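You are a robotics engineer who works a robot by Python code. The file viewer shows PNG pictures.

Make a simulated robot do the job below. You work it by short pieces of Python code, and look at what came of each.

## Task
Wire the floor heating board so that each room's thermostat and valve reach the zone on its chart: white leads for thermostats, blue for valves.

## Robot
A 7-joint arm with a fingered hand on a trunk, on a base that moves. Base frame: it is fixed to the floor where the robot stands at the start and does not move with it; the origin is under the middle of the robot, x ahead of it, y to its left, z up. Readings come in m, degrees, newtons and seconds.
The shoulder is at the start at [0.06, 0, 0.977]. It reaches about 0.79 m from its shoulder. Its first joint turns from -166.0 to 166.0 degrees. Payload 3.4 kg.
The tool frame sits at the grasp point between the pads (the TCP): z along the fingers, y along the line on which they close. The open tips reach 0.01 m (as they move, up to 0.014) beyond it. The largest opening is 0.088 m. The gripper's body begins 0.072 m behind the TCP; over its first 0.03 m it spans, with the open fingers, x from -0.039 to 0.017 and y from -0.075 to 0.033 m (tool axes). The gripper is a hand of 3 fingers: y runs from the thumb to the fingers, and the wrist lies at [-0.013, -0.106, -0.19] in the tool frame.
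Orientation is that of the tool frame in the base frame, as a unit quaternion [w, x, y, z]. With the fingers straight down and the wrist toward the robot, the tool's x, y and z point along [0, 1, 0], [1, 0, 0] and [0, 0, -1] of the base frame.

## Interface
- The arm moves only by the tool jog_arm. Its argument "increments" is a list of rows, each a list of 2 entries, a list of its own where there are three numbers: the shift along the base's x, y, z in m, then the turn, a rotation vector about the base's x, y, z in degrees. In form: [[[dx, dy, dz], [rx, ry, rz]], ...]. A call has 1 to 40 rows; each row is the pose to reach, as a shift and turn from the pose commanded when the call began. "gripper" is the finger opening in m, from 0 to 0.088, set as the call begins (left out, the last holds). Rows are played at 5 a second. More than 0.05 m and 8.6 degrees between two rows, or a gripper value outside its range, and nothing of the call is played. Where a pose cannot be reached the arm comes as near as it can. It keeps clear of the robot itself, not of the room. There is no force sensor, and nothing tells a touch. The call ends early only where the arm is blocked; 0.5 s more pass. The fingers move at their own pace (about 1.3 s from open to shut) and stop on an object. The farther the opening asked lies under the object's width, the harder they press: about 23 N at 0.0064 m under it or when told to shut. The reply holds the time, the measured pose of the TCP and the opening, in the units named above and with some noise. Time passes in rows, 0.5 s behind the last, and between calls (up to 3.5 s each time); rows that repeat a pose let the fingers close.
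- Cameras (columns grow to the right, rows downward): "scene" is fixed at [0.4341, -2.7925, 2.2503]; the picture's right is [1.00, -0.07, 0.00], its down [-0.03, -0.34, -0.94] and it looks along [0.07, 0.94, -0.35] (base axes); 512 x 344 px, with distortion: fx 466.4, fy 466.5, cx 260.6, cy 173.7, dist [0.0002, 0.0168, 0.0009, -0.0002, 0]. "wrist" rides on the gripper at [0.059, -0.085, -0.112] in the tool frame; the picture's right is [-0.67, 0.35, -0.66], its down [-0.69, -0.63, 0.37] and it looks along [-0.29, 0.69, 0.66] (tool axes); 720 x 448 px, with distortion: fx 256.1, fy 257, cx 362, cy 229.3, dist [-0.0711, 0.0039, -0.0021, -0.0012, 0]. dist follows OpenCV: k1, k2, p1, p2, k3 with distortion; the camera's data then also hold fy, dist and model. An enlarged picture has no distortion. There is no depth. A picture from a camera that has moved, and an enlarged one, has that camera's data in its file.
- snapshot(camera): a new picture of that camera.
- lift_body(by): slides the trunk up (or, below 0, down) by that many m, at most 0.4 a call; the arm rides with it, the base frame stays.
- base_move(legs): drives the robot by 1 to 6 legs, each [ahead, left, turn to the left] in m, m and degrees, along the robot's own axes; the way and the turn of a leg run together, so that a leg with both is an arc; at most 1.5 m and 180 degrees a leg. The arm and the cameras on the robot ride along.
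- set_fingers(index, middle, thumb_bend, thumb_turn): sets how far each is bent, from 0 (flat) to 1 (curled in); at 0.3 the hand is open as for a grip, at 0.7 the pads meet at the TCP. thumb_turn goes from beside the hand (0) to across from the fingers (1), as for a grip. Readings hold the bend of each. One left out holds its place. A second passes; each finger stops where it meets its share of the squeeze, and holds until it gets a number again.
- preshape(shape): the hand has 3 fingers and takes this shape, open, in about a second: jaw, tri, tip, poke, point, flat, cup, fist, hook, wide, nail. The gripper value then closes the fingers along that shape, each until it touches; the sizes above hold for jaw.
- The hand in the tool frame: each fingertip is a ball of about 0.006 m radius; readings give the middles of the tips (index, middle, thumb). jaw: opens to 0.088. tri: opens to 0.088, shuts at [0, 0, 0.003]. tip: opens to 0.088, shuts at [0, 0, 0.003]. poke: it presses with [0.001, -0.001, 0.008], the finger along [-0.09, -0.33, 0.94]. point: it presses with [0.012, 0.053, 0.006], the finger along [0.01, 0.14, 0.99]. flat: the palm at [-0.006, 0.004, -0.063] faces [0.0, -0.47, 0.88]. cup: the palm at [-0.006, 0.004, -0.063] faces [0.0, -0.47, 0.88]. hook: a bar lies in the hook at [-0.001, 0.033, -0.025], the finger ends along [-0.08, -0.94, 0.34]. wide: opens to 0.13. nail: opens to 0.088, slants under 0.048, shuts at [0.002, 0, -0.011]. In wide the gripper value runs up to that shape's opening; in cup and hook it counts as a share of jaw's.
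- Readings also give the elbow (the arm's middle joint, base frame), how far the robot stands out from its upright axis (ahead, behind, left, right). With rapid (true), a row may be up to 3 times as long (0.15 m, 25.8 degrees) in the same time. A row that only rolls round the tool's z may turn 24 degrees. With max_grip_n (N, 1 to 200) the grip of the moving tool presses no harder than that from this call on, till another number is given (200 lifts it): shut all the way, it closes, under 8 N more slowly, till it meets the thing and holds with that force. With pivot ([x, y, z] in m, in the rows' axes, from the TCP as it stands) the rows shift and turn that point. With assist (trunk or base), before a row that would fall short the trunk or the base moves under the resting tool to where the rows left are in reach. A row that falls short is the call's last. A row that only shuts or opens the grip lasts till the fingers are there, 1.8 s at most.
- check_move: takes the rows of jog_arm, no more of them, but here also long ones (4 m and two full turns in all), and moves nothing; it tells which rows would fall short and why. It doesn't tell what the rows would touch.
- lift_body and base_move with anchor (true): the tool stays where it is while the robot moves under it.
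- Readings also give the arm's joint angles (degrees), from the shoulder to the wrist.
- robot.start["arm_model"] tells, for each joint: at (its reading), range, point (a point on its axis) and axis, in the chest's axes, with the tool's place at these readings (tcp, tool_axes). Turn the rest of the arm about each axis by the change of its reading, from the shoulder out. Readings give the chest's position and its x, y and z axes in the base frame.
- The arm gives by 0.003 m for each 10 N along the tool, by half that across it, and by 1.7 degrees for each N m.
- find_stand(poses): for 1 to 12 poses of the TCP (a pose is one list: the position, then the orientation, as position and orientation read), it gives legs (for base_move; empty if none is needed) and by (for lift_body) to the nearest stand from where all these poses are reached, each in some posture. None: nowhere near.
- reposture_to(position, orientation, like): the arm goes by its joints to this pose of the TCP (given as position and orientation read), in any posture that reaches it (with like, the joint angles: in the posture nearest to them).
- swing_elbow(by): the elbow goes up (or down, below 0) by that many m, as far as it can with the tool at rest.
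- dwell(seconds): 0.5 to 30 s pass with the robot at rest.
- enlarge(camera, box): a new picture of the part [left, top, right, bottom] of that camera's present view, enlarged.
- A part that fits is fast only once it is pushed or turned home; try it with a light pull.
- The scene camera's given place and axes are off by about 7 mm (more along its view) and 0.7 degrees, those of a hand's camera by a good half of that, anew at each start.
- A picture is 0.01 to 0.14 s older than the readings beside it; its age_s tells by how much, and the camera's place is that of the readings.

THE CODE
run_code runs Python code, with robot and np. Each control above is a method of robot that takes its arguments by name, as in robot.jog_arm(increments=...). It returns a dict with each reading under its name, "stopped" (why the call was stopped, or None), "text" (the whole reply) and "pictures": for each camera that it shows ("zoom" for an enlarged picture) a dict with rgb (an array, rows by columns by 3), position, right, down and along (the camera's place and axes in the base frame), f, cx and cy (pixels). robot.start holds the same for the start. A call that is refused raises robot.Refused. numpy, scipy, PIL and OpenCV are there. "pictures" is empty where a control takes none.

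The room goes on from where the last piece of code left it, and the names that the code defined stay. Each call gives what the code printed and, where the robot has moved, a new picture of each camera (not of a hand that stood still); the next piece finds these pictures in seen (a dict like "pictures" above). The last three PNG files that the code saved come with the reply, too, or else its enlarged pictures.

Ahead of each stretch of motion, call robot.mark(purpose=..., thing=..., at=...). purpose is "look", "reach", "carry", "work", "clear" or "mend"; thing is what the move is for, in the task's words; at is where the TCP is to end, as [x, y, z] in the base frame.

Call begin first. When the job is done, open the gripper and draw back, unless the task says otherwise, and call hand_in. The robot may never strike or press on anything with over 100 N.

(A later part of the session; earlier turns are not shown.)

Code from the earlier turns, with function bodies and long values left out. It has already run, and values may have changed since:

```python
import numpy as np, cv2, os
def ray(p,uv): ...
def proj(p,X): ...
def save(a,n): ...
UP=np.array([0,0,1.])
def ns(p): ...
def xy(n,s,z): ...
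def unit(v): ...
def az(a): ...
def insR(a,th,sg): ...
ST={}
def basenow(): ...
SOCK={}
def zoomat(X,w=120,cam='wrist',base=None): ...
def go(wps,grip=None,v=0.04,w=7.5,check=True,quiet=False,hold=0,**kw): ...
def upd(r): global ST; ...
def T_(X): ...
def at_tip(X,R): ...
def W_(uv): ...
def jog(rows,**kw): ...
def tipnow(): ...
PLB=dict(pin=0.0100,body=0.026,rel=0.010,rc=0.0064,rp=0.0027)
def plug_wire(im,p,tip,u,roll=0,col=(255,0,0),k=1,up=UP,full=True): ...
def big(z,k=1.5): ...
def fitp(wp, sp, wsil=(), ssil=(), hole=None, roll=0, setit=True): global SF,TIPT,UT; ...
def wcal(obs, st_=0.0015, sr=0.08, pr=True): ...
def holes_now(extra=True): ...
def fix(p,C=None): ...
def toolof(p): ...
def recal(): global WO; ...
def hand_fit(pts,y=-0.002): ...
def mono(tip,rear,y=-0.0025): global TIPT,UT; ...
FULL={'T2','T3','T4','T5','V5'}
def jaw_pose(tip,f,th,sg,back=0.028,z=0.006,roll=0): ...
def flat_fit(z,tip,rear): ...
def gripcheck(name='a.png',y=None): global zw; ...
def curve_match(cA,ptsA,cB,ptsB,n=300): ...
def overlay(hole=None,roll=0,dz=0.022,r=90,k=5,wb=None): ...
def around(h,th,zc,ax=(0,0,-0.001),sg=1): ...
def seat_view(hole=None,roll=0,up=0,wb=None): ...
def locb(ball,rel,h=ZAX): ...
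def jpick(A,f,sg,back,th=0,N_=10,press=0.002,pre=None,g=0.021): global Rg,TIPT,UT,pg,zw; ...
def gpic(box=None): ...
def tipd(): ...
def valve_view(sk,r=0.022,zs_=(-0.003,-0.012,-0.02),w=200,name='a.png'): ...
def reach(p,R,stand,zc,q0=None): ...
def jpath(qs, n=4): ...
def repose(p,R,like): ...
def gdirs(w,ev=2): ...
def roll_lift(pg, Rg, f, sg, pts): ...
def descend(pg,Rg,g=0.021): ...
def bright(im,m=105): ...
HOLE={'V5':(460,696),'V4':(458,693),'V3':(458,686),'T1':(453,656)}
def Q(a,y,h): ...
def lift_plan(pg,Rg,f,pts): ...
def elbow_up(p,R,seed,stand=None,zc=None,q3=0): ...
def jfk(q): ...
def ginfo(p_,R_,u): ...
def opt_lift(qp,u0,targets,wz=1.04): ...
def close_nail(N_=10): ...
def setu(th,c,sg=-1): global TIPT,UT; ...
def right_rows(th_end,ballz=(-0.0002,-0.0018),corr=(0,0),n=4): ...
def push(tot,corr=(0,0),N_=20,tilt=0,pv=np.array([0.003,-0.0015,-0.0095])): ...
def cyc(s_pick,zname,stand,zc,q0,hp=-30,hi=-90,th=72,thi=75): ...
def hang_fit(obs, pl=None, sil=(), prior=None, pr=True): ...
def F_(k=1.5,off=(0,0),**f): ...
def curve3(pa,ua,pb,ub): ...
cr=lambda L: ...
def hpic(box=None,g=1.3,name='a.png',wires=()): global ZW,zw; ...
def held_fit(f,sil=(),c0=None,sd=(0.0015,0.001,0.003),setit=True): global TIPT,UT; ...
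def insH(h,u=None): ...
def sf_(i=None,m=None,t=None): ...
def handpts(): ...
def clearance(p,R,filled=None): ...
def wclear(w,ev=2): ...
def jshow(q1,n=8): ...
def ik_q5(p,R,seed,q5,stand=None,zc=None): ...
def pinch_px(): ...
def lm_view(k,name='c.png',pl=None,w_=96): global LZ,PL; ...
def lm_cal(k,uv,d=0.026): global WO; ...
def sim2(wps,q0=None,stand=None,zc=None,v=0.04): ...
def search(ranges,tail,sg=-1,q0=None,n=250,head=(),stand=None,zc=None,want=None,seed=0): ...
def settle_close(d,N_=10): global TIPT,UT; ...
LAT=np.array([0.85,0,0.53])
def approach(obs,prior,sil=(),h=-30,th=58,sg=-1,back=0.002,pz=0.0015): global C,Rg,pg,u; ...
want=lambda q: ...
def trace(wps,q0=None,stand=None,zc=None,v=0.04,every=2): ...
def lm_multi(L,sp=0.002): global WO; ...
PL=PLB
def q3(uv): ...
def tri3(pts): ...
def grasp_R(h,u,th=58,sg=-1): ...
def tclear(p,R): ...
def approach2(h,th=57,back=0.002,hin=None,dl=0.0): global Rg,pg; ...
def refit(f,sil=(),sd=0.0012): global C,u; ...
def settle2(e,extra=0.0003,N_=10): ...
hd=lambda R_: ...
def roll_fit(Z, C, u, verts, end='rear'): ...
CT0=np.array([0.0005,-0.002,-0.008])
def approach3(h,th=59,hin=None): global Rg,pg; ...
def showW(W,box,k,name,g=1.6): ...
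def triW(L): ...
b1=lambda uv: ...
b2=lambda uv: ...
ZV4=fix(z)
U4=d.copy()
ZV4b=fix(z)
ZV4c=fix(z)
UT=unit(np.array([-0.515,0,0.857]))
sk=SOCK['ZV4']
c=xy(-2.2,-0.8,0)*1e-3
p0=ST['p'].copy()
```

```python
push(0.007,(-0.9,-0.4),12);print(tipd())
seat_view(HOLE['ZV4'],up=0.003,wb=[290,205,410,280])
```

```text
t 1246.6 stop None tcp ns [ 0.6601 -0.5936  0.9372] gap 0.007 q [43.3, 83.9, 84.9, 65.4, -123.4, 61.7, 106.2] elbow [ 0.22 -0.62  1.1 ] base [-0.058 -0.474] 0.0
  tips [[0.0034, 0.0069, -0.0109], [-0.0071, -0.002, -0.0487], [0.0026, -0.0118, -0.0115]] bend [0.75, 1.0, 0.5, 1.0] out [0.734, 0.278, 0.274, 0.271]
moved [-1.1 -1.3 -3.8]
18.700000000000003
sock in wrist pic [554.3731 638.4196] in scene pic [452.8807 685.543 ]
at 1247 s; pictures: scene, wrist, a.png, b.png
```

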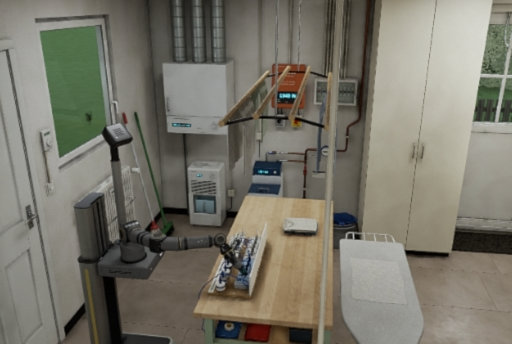

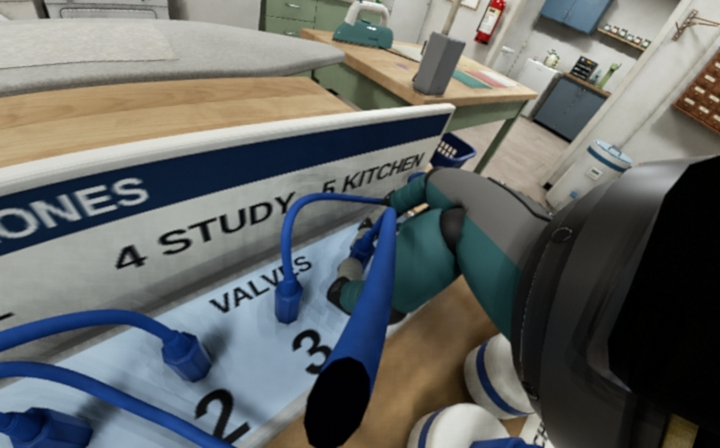

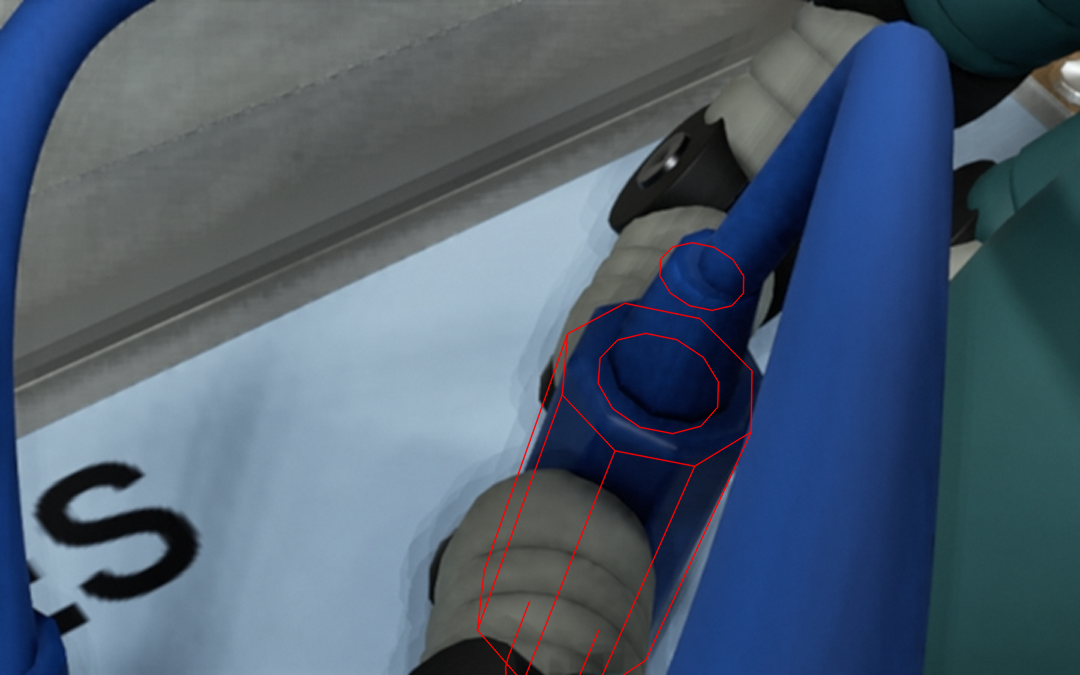

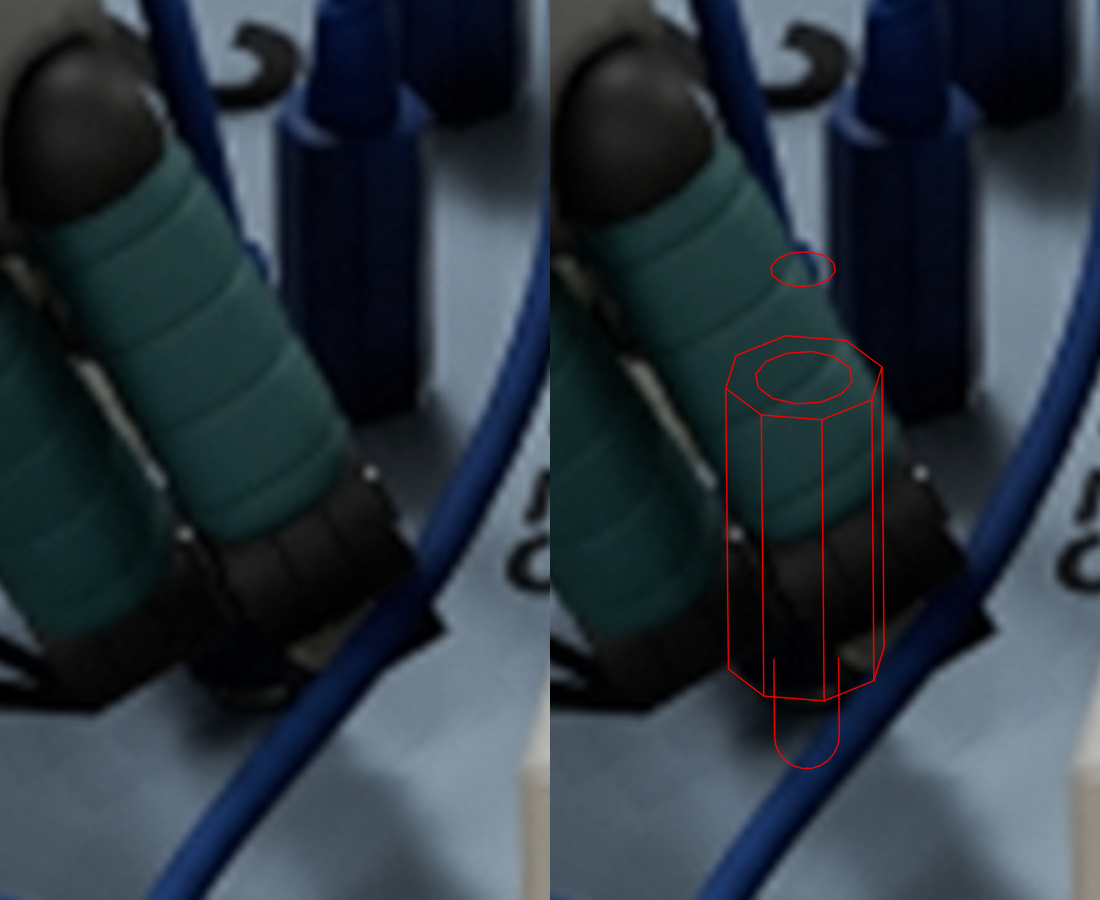

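```python
push(0.0068,(0.3,0.1),15);print(tipd())
seat_view(HOLE['ZV4'],wb=[290,205,410,280])
```

```text
t 1248.1 stop None tcp ns [ 0.6612 -0.5929  0.9328] gap 0.0075 q [43.1, 84.3, 84.3, 65.0, -123.8, 61.0, 106.5] elbow [ 0.22 -0.62  1.1 ] base [-0.058 -0.474] 0.0
  tips [[0.0025, 0.0079, -0.0113], [-0.0071, -0.002, -0.0487], [0.0041, -0.0119, -0.0115]] bend [0.75, 1.0, 0.5, 1.0] out [0.732, 0.278, 0.274, 0.271]
moved [ 1.1  0.7 -4.4]
19.8
sock in wrist pic [586.1887 610.9363] in scene pic [452.8807 685.543 ]
at 1248 s; pictures: scene, wrist, a.png, b.png
```

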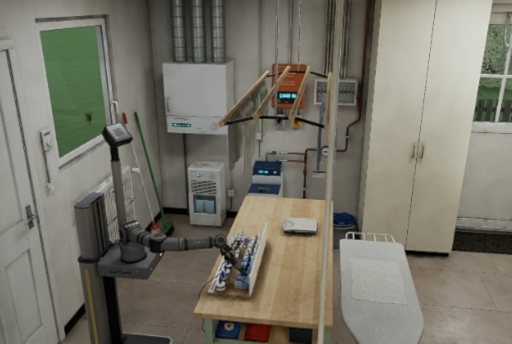

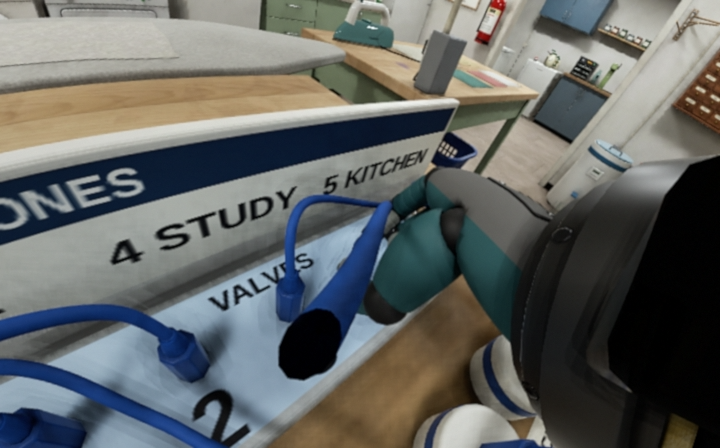

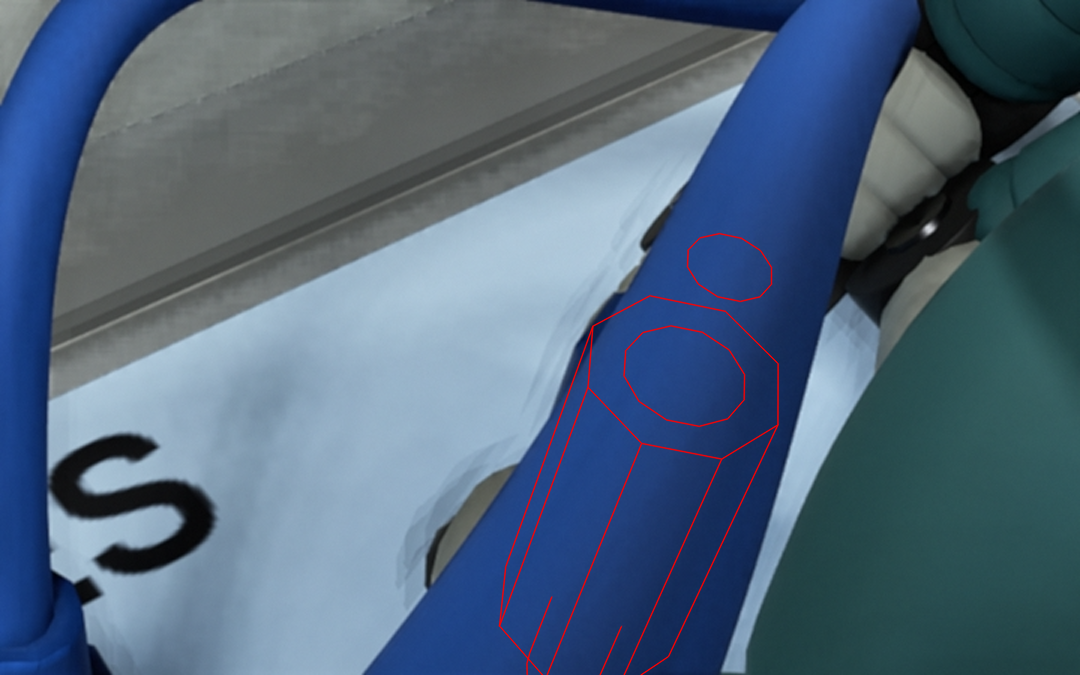

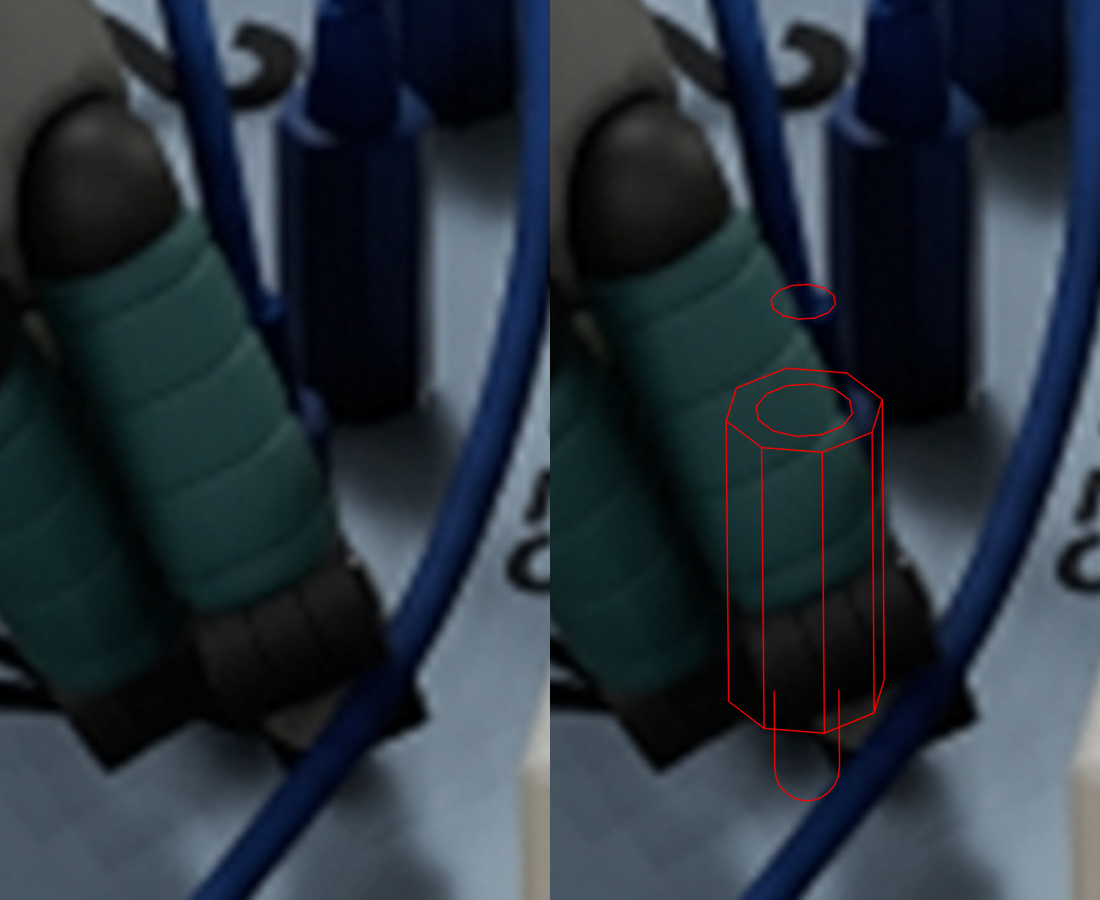

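```python
FULL.add('ZV4') if isinstance(FULL,set) else FULL.append('ZV4')
z=zoomat(xy(0.58,-0.54,1.03),64,'scene');ZS=fix(z);im=big(z)
cam=ST['p']+ST['R']@np.array([0.059,-0.085,-0.112]);print(ns(cam));uv=(proj(ZS,cam)[0]+.5)*1.5;cv2.circle(im,(int(uv[0]),int(uv[1])),4,(255,0,0),1)
save(cv2.resize(im,None,fx=1.5,fy=1.5,interpolation=cv2.INTER_CUBIC),'a.png')
```

```text
[ 0.6173 -0.5163  1.0572]
at 1248 s; pictures: a.png
```

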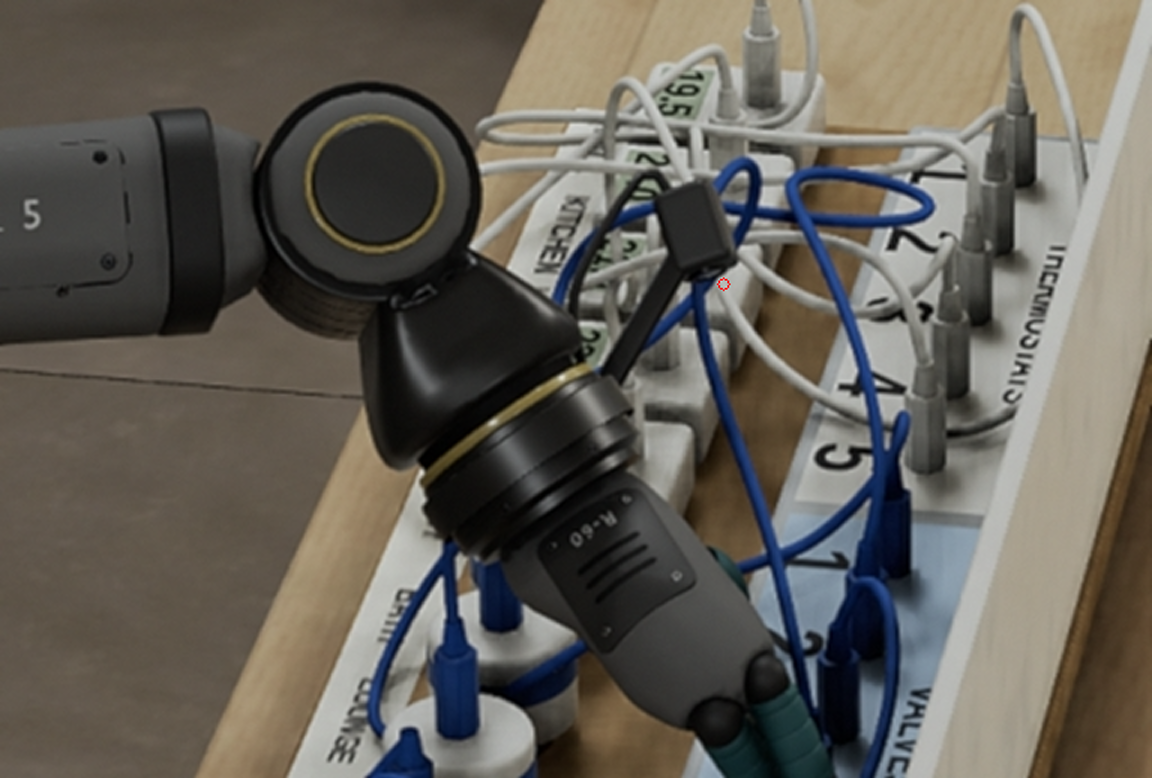

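```python
R_=ST['R'].copy();p0=ST['p'].copy()
pe=xy(0.555,-0.665,1.085)
robot.mark(purpose='clear',thing='blue lead of the STUDY valve',at=pe.tolist())
upd(robot.jog_arm(increments=[[[0,0,0.0035],[0,0,0]],[[0,0,0.005],[0,0,0]]],gripper=0.021))
w=[(ST['p']+az(-30)*0.017+[0,0,0.023],R_),(p0+az(-35)*0.052+[0,0,0.085],R_),(pe,insR(-28,62,-1))];s_=sim2(w);print(s_);assert s_['jump']<20
go(w,v=0.035)
WO=np.zeros(3)
z=zoomat(xy(0.57,-0.60,0.97),90,'scene');save(big(z),'a.png');ZS=fix(z)
hpic([170,180,430,340],g=1.0,name='b.png')
C4,u4=hang_fit([(ZV4c,F_(rel=(527,350),rear=(420,398),front=(160,515),ball=(112,533)),0.0003),(ZV4,F_(rear=(537,352),rel=(537,352)),0.001),(ZV4b,F_(rear=(531,346)),0.001)],sil=[(ZV4c,[W_(a) for a in[(384,325),(441,476),(145,437),(196,575)]])],prior=(xy(0.45,-0.636,0.588),np.array([0.02]*3)))
print(ns(U4).round(2));m4=roll_fit(ZV4,C4,u4,[(386,412),(455,473),(575,459),(687,292),(621,232),(407,313)])
```

```text
{'q': [69.0, 70.0, 101.0, 84.0, -106.0, 73.0, 92.0], 'err': np.float64(0.0), 'margin': 34, 'jump': 5, 'travel': 119}
t 1251.3 stop None tcp ns [ 0.5541 -0.6659  1.0849] gap 0.0222 q [69.1, 71.3, 102.0, 84.6, -106.0, 73.1, 92.2] elbow [ 0.12 -0.69  1.17] base [-0.058 -0.474] 0.0
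  tips [[0.0022, 0.0169, -0.0107], [-0.0071, -0.0027, -0.0403], [0.0012, -0.0165, -0.0113]] bend [0.71, 0.93, 0.5, 1.0] out [0.629, 0.278, 0.274, 0.284]
  err mm [-0.9 -0.9 -0.1] deg [ 0.32 -0.12  0.13] rows 8
C [ 0.45   -0.6416  0.5861] u [ 0.44  0.25 -0.86] sd [0.2 0.5 0.5] [0.01 0.01 0.01] cost 7.7
[ 0.44  0.27 -0.85]
87 6.1; 43 6.0; -2 6.1; -99 6.8; -138 7.0; 137 6.6; flats at -70 -25 20
at 1251 s; pictures: scene, wrist, a.png, b.png
```

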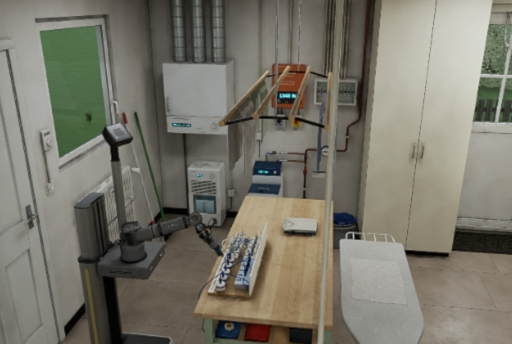

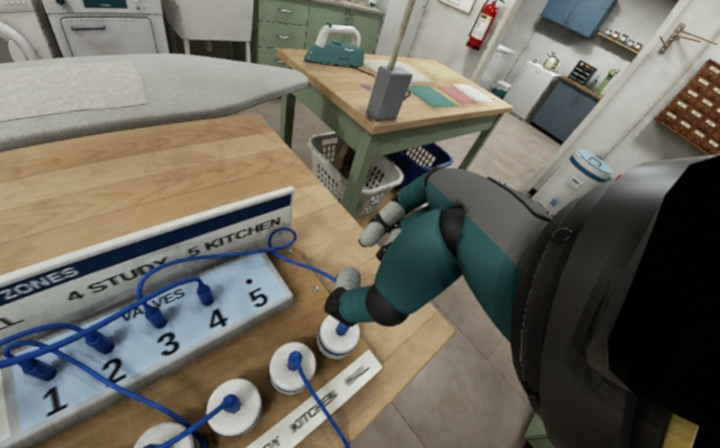

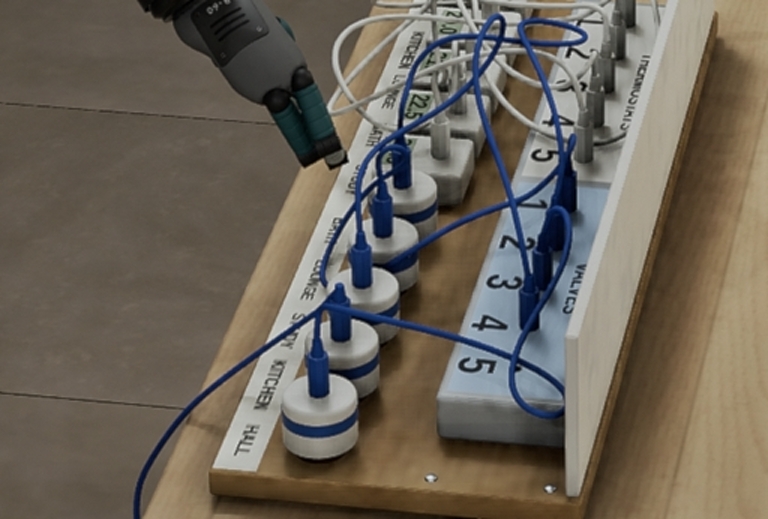

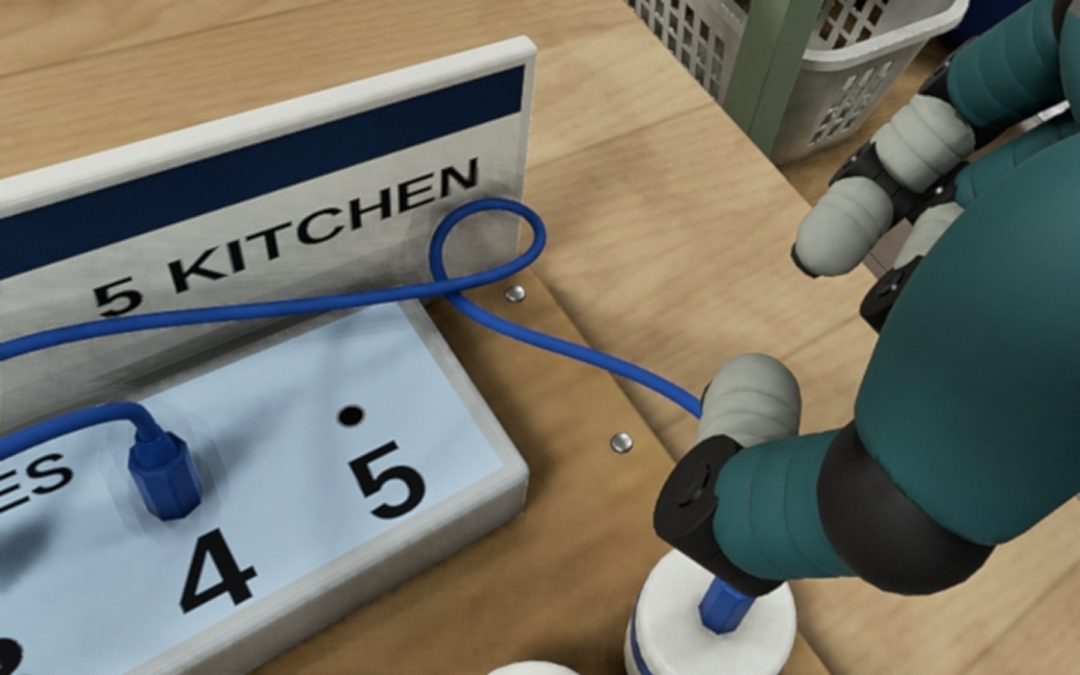

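```python
Cg=C4.copy();ug=u4.copy()
Rg=grasp_R(-25,ug,60);pg=Cg-Rg@(CT0+[0,0.001,0]);hv=-unit(Rg[:,2]-ug*(ug@Rg[:,2]));pre=pg+hv*0.036-ug*0.012;print(tclear(pg,Rg),ns(pre),ns(Rg[:,2]))
best=None
for seed in range(2):
    wp,r=search([[(0.385,0.42),(-0.72,-0.58),(1.0,1.08),(-45,0),(50,78)],[(0.35,0.38),(-0.74,-0.62),(0.76,0.86),(-45,0),(35,70)]],[(pre,Rg),(pg,Rg)],n=250,want=lambda q:300*(q[1]<0),seed=seed)
    c=r['travel']+8*r['jump']+60*max(6-r['margin'],0)+r['err']*1e5
    if best is None or c<best[0]: best=(c,wp,r)
wp=best[1];trace(wp,every=2)
```

```text
{'ring': 127, 'drum': 188, 'cam': 135, 'body': 77, 'fing': 43, 'brk': 151} [ 0.4228 -0.6552  0.5738] [ 0.7736  0.3959 -0.4947]
[[0.42, -0.72, 1.018, -27.406, 72.302], [0.351, -0.66, 0.76, -43.836, 55.013]] {'q': [142.0, 118.0, 50.0, 99.0, -164.0, 18.0, 93.0], 'err': np.float64(0.2966), 'margin': 0, 'jump': 8, 'travel': 426}
[[0.4, -0.72, 1.0, -27.122, 63.309], [0.363, -0.664, 0.839, -36.236, 48.293]] {'q': [142.0, 118.0, 50.0, 99.0, -164.0, 18.0, 93.0], 'err': np.float64(0.2968), 'margin': 0, 'jump': 8, 'travel': 433}
0 [ 0.543 -0.671  1.081] [72.0, 71.0, 103.0, 87.0, -106.0, 73.0, 92.0] elb [ 0.11 -0.7   1.17] wr [ 0.41 -0.62  1.24] hand-table 212
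2 [ 0.487 -0.696  1.064] [84.0, 72.0, 105.0, 99.0, -104.0, 75.0, 91.0] elb [ 0.06 -0.71  1.16] wr [ 0.36 -0.64  1.23] hand-table 196
4 [ 0.425 -0.719  1.025] [96.0, 75.0, 104.0, 111.0, -105.0, 75.0, 90.0] elb [ 0.01 -0.72  1.15] wr [ 0.31 -0.66  1.2 ] hand-table 164
6 [ 0.392 -0.71   0.957] [107.0, 83.0, 97.0, 125.0, -114.0, 65.0, 90.0] elb [-0.04 -0.73  1.11] wr [ 0.26 -0.67  1.13] hand-table 111
8 [ 0.37  -0.687  0.886] [115.0, 91.0, 85.0, 133.0, -127.0, 55.0, 92.0] elb [-0.08 -0.72  1.07] wr [ 0.23 -0.66  1.05] hand-table 74
10 [ 0.355 -0.667  0.814] [121.0, 99.0, 70.0, 133.0, -142.0, 44.0, 91.0] elb [-0.1  -0.71  1.02] wr [ 0.2  -0.66  0.97] hand-table 78
12 [ 0.352 -0.66   0.737] [125.0, 110.0, 57.0, 124.0, -154.0, 30.0, 89.0] elb [-0.11 -0.69  0.97] wr [ 0.19 -0.67  0.88] hand-table 107
14 [ 0.367 -0.661  0.662] [130.0, 118.0, 50.0, 109.0, -164.0, 20.0, 93.0] elb [-0.12 -0.66  0.93] wr [ 0.16 -0.69  0.8 ] hand-table 153
16 [ 0.398 -0.659  0.591] [137.0, 118.0, 50.0, 97.0, -164.0, 12.0, 88.0] elb [-0.14 -0.64  0.93] wr [ 0.1  -0.75  0.76] hand-table 188
18 [ 0.445 -0.645  0.578] [142.0, 118.0, 50.0, 98.0, -164.0, 16.0, 91.0] elb [-0.15 -0.63  0.93] wr [ 0.07 -0.76  0.76] hand-table 170
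19 [ 0.456 -0.639  0.582] [142.0, 118.0, 50.0, 99.0, -164.0, 18.0, 93.0] elb [-0.15 -0.63  0.93] wr [ 0.08 -0.75  0.76] hand-table 160
at 1251 s; pictures: none, as the robot has not moved
```

```python
b=basenow();zc=ST['chest position'][2];print(zc)
for (n_,s_,z_,h_,t_) in[(0.41,-0.70,1.04,-28,65),(0.40,-0.72,1.02,-30,62)]:
    for seedq in([40,10,10,110,-20,25,50],[60,30,50,110,-60,40,60]):
        r0=reach(xy(n_,s_,z_),insR(h_,t_,-1),b,zc,seedq);print(r0)
        wp,r=search([[(0.35,0.38),(-0.74,-0.62),(0.74,0.86),(-45,0),(35,70)]],[(pre,Rg),(pg,Rg)],q0=r0[0],n=80,want=lambda q:300*(q[1]<0))
jshow(r0[0])
```

```text
1.075
([45.0, 2.0, 13.0, 119.0, -2.0, 16.0, 40.0], np.float64(0.0), np.float64(0.0), 'elb', [0.04, -0.5, 1.33], 'wr', [0.28, -0.65, 1.21])
[[0.379, -0.708, 0.856, -11.839, 48.834]] {'q': [42.0, 105.0, 11.0, 73.0, -26.0, -59.0, 64.0], 'err': np.float64(0.0), 'margin': 12, 'jump': 12, 'travel': 366}
([97.0, 4.0, 66.0, 119.0, -15.0, 16.0, 50.0], np.float64(0.0), np.float64(0.0), 'elb', [0.03, -0.51, 1.33], 'wr', [0.28, -0.65, 1.21])
[[0.376, -0.74, 0.74, -31.475, 42.791]] {'q': [62.0, 112.0, 29.0, 73.0, -42.0, -49.0, 46.0], 'err': np.float64(0.0), 'margin': 6, 'jump': 13, 'travel': 398}
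([62.0, 5.0, 24.0, 121.0, 28.0, 12.0, 5.0], np.float64(0.0), np.float64(0.0), 'elb', [0.04, -0.51, 1.33], 'wr', [0.26, -0.68, 1.18])
[[0.354, -0.738, 0.823, -7.157, 64.73]] {'q': [60.0, 112.0, 28.0, 73.0, -41.0, -50.0, 48.0], 'err': np.float64(0.0), 'margin': 6, 'jump': 13, 'travel': 428}
([105.0, 12.0, 71.0, 121.0, -20.0, 11.0, 48.0], np.float64(0.0), np.float64(0.0), 'elb', [0.02, -0.55, 1.33], 'wr', [0.26, -0.68, 1.18])
[[0.375, -0.74, 0.771, -20.68, 35.396]] {'q': [62.0, 112.0, 29.0, 73.0, -42.0, -49.0, 46.0], 'err': np.float64(0.0), 'margin': 6, 'jump': 14, 'travel': 387}
[ 0.54  -0.644  1.087] lowest over table 1.087 max n 0.563
[ 0.523 -0.628  1.081] lowest over table 1.081 max n 0.551
[ 0.504 -0.62   1.069] lowest over table 1.069 max n 0.536
[ 0.484 -0.62   1.054] lowest over table 1.054 max n 0.518
[ 0.465 -0.629  1.041] lowest over table 1.041 max n 0.498
[ 0.446 -0.648  1.029] lowest over table 1.029 max n 0.476
[ 0.425 -0.678  1.021] lowest over table 1.021 max n 0.45
[ 0.399 -0.717  1.018] lowest over table None max n 0.417
at 1251 s; pictures: none, as the robot has not moved
```

```python
like=[45,2,13,119,-2,16,40];jshow(like)
robot.mark(purpose='reach',thing='blue lead of the KITCHEN valve',at=pg.tolist())
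repose(xy(0.41,-0.70,1.04),insR(-28,65,-1),like)
wp,r=search([[(0.355,0.375),(-0.74,-0.64),(0.76,0.86),(-45,0),(35,70)]],[(pre,Rg),(pg,Rg)],n=120,want=lambda q:300*(q[1]<0))
trace(wp,every=2)
```

```text
[ 0.545 -0.601  1.039] lowest over table 1.039 max n 0.576
[ 0.522 -0.565  0.995] lowest over table 0.995 max n 0.562
[ 0.493 -0.553  0.96 ] lowest over table 0.96 max n 0.538
[ 0.466 -0.56   0.941] lowest over table 0.941 max n 0.516
[ 0.446 -0.581  0.94 ] lowest over table 0.94 max n 0.493
[ 0.433 -0.612  0.955] lowest over table 0.955 max n 0.473
[ 0.424 -0.651  0.988] lowest over table 0.988 max n 0.455
[ 0.409 -0.696  1.036] lowest over table 1.062 max n 0.428
t 1254.3 stop None tcp ns [ 0.4083 -0.7015  1.0397] gap 0.0222 q [54.2, 2.2, 21.7, 118.5, -2.3, 16.0, 39.5] elbow [ 0.04 -0.5   1.34] base [-0.058 -0.474] 0.0
  tips [[0.0022, 0.0169, -0.0107], [-0.0071, -0.0027, -0.0403], [0.0012, -0.0165, -0.0113]] bend [0.71, 0.93, 0.5, 1.0] out [0.485, 0.278, 0.274, 0.281]
[[0.371, -0.74, 0.839, -11.035, 50.084]] {'q': [51.0, 108.0, 19.0, 72.0, -34.0, -55.0, 56.0], 'err': np.float64(0.0), 'margin': 10, 'jump': 12, 'travel': 358}
0 [ 0.405 -0.706  1.029] [55.0, 3.0, 21.0, 120.0, -2.0, 13.0, 39.0] elb [ 0.04 -0.5   1.34] wr [ 0.27 -0.65  1.19] hand-table 171
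2 [ 0.388 -0.724  0.969] [57.0, 9.0, 20.0, 128.0, -0.0, -3.0, 39.0] elb [ 0.05 -0.53  1.33] wr [ 0.25 -0.67  1.13] hand-table 127
4 [ 0.374 -0.737  0.894] [57.0, 23.0, 17.0, 132.0, 1.0, -24.0, 41.0] elb [ 0.08 -0.58  1.3 ] wr [ 0.23 -0.67  1.04] hand-table 90
6 [ 0.371 -0.739  0.817] [58.0, 43.0, 16.0, 128.0, -2.0, -42.0, 43.0] elb [ 0.12 -0.64  1.25] wr [ 0.22 -0.66  0.95] hand-table 88
8 [ 0.375 -0.727  0.74 ] [60.0, 62.0, 15.0, 119.0, -14.0, -52.0, 45.0] elb [ 0.13 -0.68  1.17] wr [ 0.21 -0.67  0.86] hand-table 109
10 [ 0.384 -0.707  0.666] [60.0, 81.0, 14.0, 105.0, -23.0, -57.0, 48.0] elb [ 0.14 -0.7   1.08] wr [ 0.2  -0.66  0.78] hand-table 145
12 [ 0.401 -0.678  0.596] [57.0, 100.0, 14.0, 86.0, -32.0, -58.0, 53.0] elb [ 0.15 -0.68  1.  ] wr [ 0.21 -0.65  0.7 ] hand-table 177
14 [ 0.445 -0.644  0.578] [52.0, 108.0, 18.0, 73.0, -35.0, -56.0, 57.0] elb [ 0.16 -0.65  0.96] wr [ 0.25 -0.63  0.67] hand-table 170
15 [ 0.456 -0.639  0.582] [51.0, 108.0, 19.0, 72.0, -34.0, -55.0, 56.0] elb [ 0.16 -0.65  0.97] wr [ 0.26 -0.62  0.67] hand-table 160
at 1254 s; pictures: scene, wrist
```

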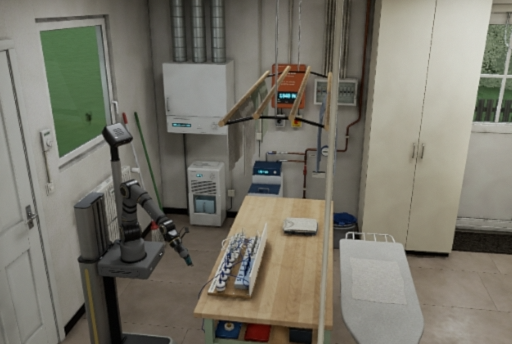

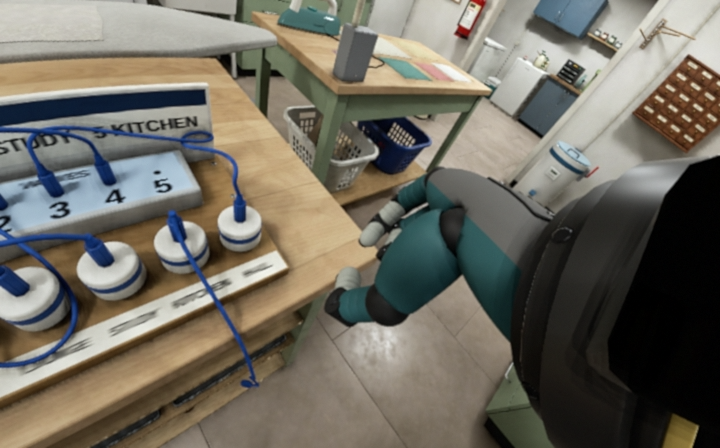

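```python
z=zoomat(xy(0.57,-0.56,0.97),90,'scene');Z=fix(z);im=big(z)
for k in FULL:
    if 'V' in k: plug_wire(im,Z,SOCK[k]-[0,0,PLB['pin']],-UP,k=1.5)
save(cv2.resize(im,None,fx=1.5,fy=1.5,interpolation=cv2.INTER_CUBIC),'b.png')
w=wp[:-1];s_=sim2(w);print(s_);assert s_['jump']<20 and s_['margin']>4
go(w,grip=0.024,v=0.045)
z=zoomat(Cg,120,'wrist');zw=z;ZW=fix(z);ST['p'],ST['R']=toolof(zw)
save(np.clip(big(zw)*1.8,0,255).astype(np.uint8),'a.png');print((proj(ZW,Cg)[0]+.5)*1.5)
```

```text
{'q': [55.0, 108.0, 16.0, 74.0, -38.0, -57.0, 58.0], 'err': np.float64(0.0), 'margin': 10, 'jump': 10, 'travel': 340}
t 1257.6 stop None tcp ns [ 0.4235 -0.6525  0.574 ] gap 0.0243 q [54.6, 108.5, 15.7, 73.9, -37.6, -57.6, 58.0] elbow [ 0.15 -0.66  0.96] base [-0.058 -0.474] 0.0
  tips [[0.0019, 0.0176, -0.0106], [-0.0071, -0.0027, -0.0403], [0.0011, -0.0185, -0.012]] bend [0.7, 0.93, 0.5, 1.0] out [0.494, 0.278, 0.274, 0.271]
  err mm [0.7 2.7 0.2] deg [-0.2  -0.19 -0.04] rows 14
[557.1024 342.3211]
at 1258 s; pictures: scene, wrist, b.png, a.png
```

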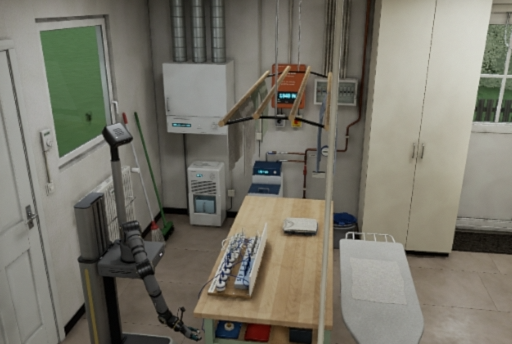

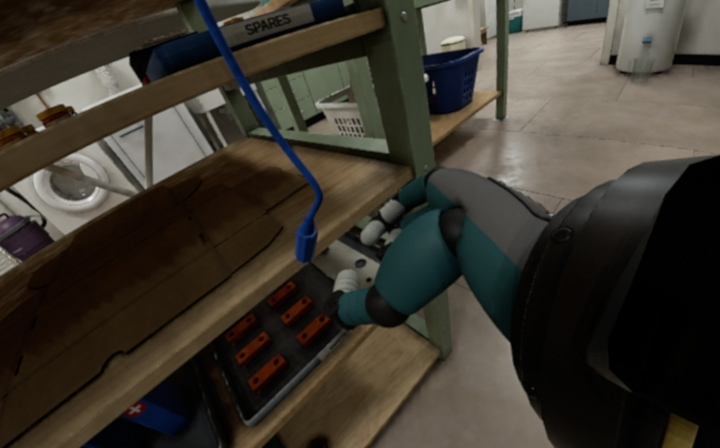

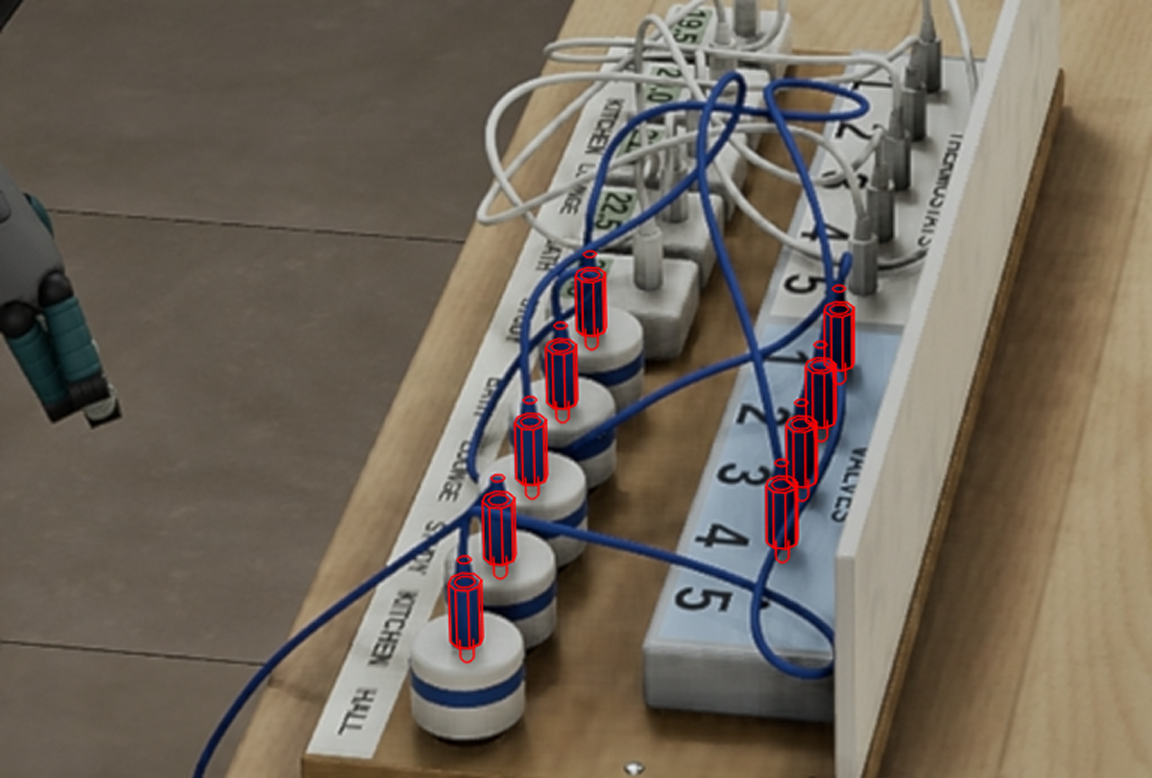

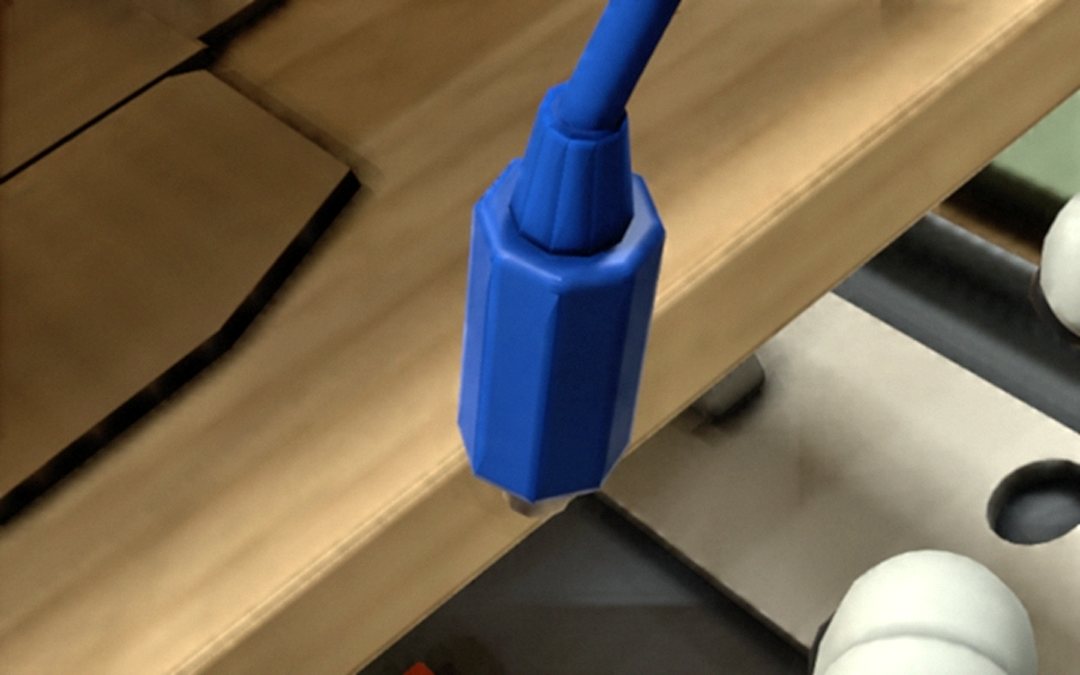

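```python
obs=[(ZW,F_(rel=(585,112),rear=(572,213),front=(545,436),ball=(538,485)),0.0002),(ZV4c,F_(rel=(527,350),rear=(420,398),front=(160,515),ball=(112,533)),0.0008)]
sil=[(ZW,[W_(a) for a in[(473,210),(664,234),(458,425),(630,441)]])]
C,u=hang_fit(obs,sil=sil,prior=(Cg,np.array([0.004,0.004,0.003])))
m4=roll_fit(ZW,C,u,[(458,425),(474,474),(532,501),(599,488),(630,441)],'front')
for h in(-15,-20,-25,-30):
    Rg=grasp_R(h,u,60);e0=unit(az(0)-u*(u@az(0)));e1=unit(az(90)-u*(u@az(90)));hv=-unit(Rg[:,2]-u*(u@Rg[:,2]))
    print(h,np.degrees(np.arctan2(hv@e1,hv@e0)).round(1),e0@e1)
# corners in the frame of the present hand
hv=-unit(ST['R'][:,2]-u*(u@ST['R'][:,2]));yy=-ST['R'][:,1];c=C+u*0.013
for uv in[(458,425),(474,474),(532,501),(599,488),(630,441)]:
    o,d=ray(ZW,W_(uv));X=o+d*((c-o)@u)/(d@u)-c;print(np.degrees(np.arctan2(X@yy,X@hv)).round(),end=' ')
```

```text
C [ 0.4502 -0.6422  0.5867] u [ 0.44  0.24 -0.86] sd [0.5 0.2 0.4] [0.01 0.01 0.01] cost 5.7
132 6.5; 86 6.4; 44 6.1; -1 6.3; -51 6.5; flats at -70 -25 20
-15 -12.0 0.12384970382755515
-20 -17.3 0.12384970382755515
-25 -22.8 0.12384970382755515
-30 -28.3 0.12384970382755515
157.0 115.0 70.0 21.0 -25.0
at 1258 s; pictures: none, as the robot has not moved
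```

```python
approach3(-25,60)
hpic([290,205,410,280],g=1.8);print(T_(C))
```

```text
{'ring': 127, 'drum': 188, 'cam': 135, 'body': 77, 'fing': 43, 'brk': 151}
t 1259.0 stop None tcp ns [ 0.4565 -0.6423  0.5826] gap 0.0243 q [51.1, 108.1, 19.1, 71.7, -34.0, -54.3, 56.0] elbow [ 0.16 -0.65  0.96] base [-0.058 -0.474] 0.0
  tips [[0.0019, 0.0176, -0.0106], [-0.0071, -0.0027, -0.0403], [0.0011, -0.0185, -0.012]] bend [0.7, 0.93, 0.5, 1.0] out [0.528, 0.278, 0.274, 0.271]
  err mm [-0.1 -2.3  0.4] deg [0.33 0.13 0.08] rows 5
[ 0.6 -3.  -6.8]
at 1259 s; pictures: scene, wrist, a.png
```

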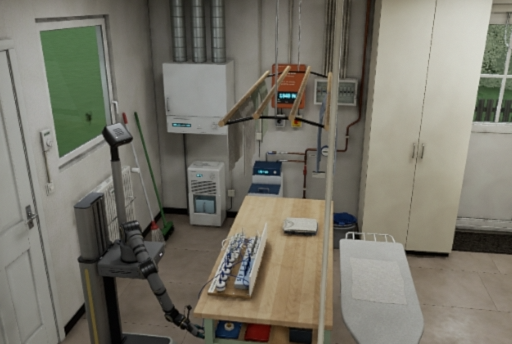

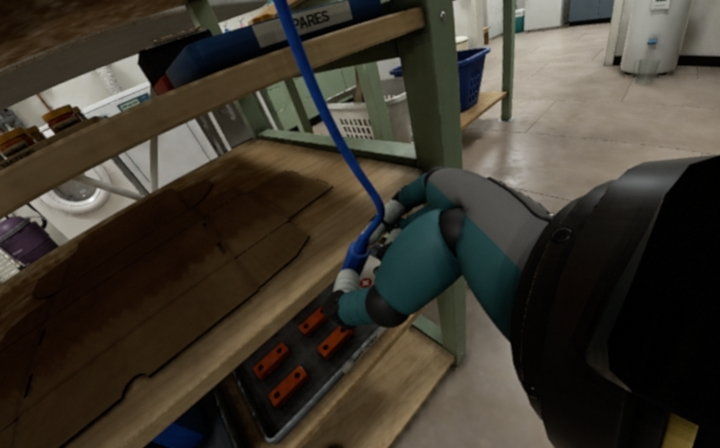

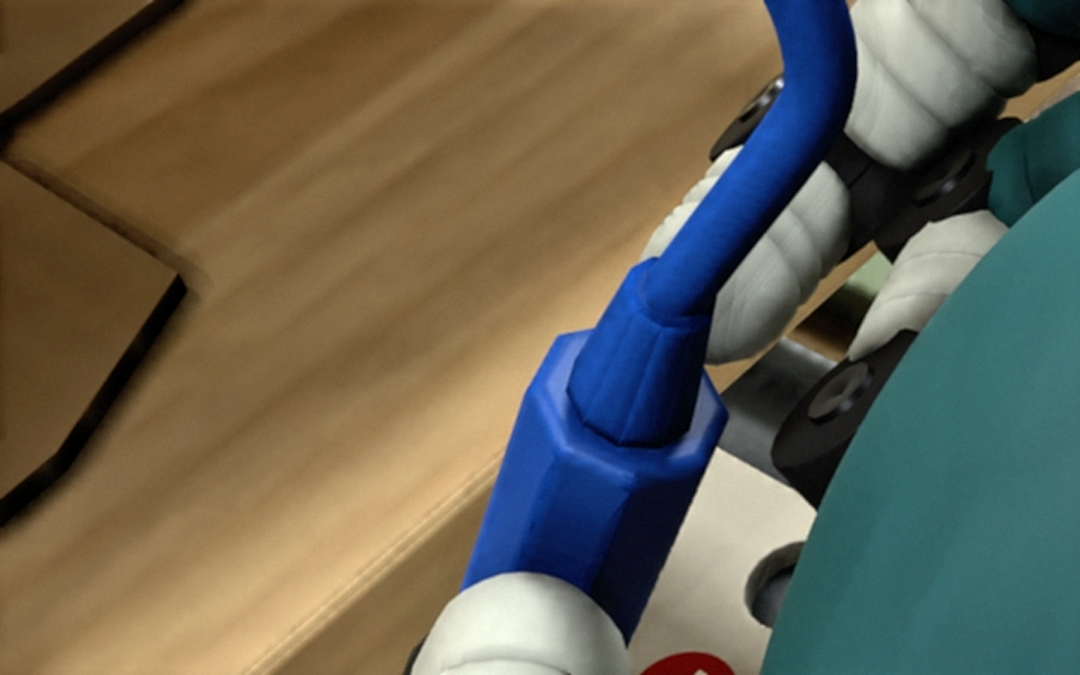

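```python
d=ST['R']@(LAT*0.0003+np.array([0,-0.0012,0]))
settle_close(d);hpic([290,205,410,280],g=1.7,wires=[(tipnow()-ST['R']@UT*(PL['pin']+0.013),ST['R']@UT)])
sk=SOCK['ZV5']
for h in(-18,-24,-30,-36,-42,-46,-50):
    Rh=insR(h,58,-1);print(h,clearance(at_tip(sk-[0,0,0.0098],Rh),Rh))
```

```text
t 1261.2 stop None tcp ns [ 0.4571 -0.6414  0.5811] gap 0.0088 q [51.1, 108.1, 19.1, 71.8, -33.9, -54.4, 55.8] elbow [ 0.16 -0.65  0.96] base [-0.058 -0.474] 0.0
  tips [[0.003, 0.0087, -0.0113], [-0.0065, -0.0032, -0.045], [0.0018, -0.0134, -0.0124]] bend [0.74, 0.97, 0.5, 1.0] out [0.524, 0.278, 0.274, 0.271]
tipd 22.1
-18 {'ring': ('V4', 14), 'drum': ('V3', 60), 'cam': ('ZV3', 89), 'body': ('V3', 20), 'fing': ('ZV4', 8), 'brk': ('V3', 88)}
-24 {'ring': ('V4', 11), 'drum': ('V3', 63), 'cam': ('V3', 89), 'body': ('V4', 19), 'fing': ('floor', 12), 'brk': ('V4', 85)}
-30 {'ring': ('V4', 9), 'drum': ('V4', 66), 'cam': ('V3', 84), 'body': ('V4', 15), 'fing': ('floor', 12), 'brk': ('V4', 82)}
-36 {'ring': ('V4', 10), 'drum': ('V4', 66), 'cam': ('V3', 81), 'body': ('V4', 9), 'fing': ('floor', 12), 'brk': ('V4', 80)}
-42 {'ring': ('V4', 13), 'drum': ('V4', 65), 'cam': ('V3', 77), 'body': ('V4', 2), 'fing': ('floor', 12), 'brk': ('V4', 79)}
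-46 {'ring': ('V4', 16), 'drum': ('V4', 66), 'cam': ('V3', 75), 'body': ('V4', 3), 'fing': ('floor', 12), 'brk': ('V4', 79)}
-50 {'ring': ('V4', 18), 'drum': ('V4', 67), 'cam': ('V3', 75), 'body': ('V4', 8), 'fing': ('chart', 11), 'brk': ('V4', 79)}
at 1261 s; pictures: scene, wrist, a.png
```

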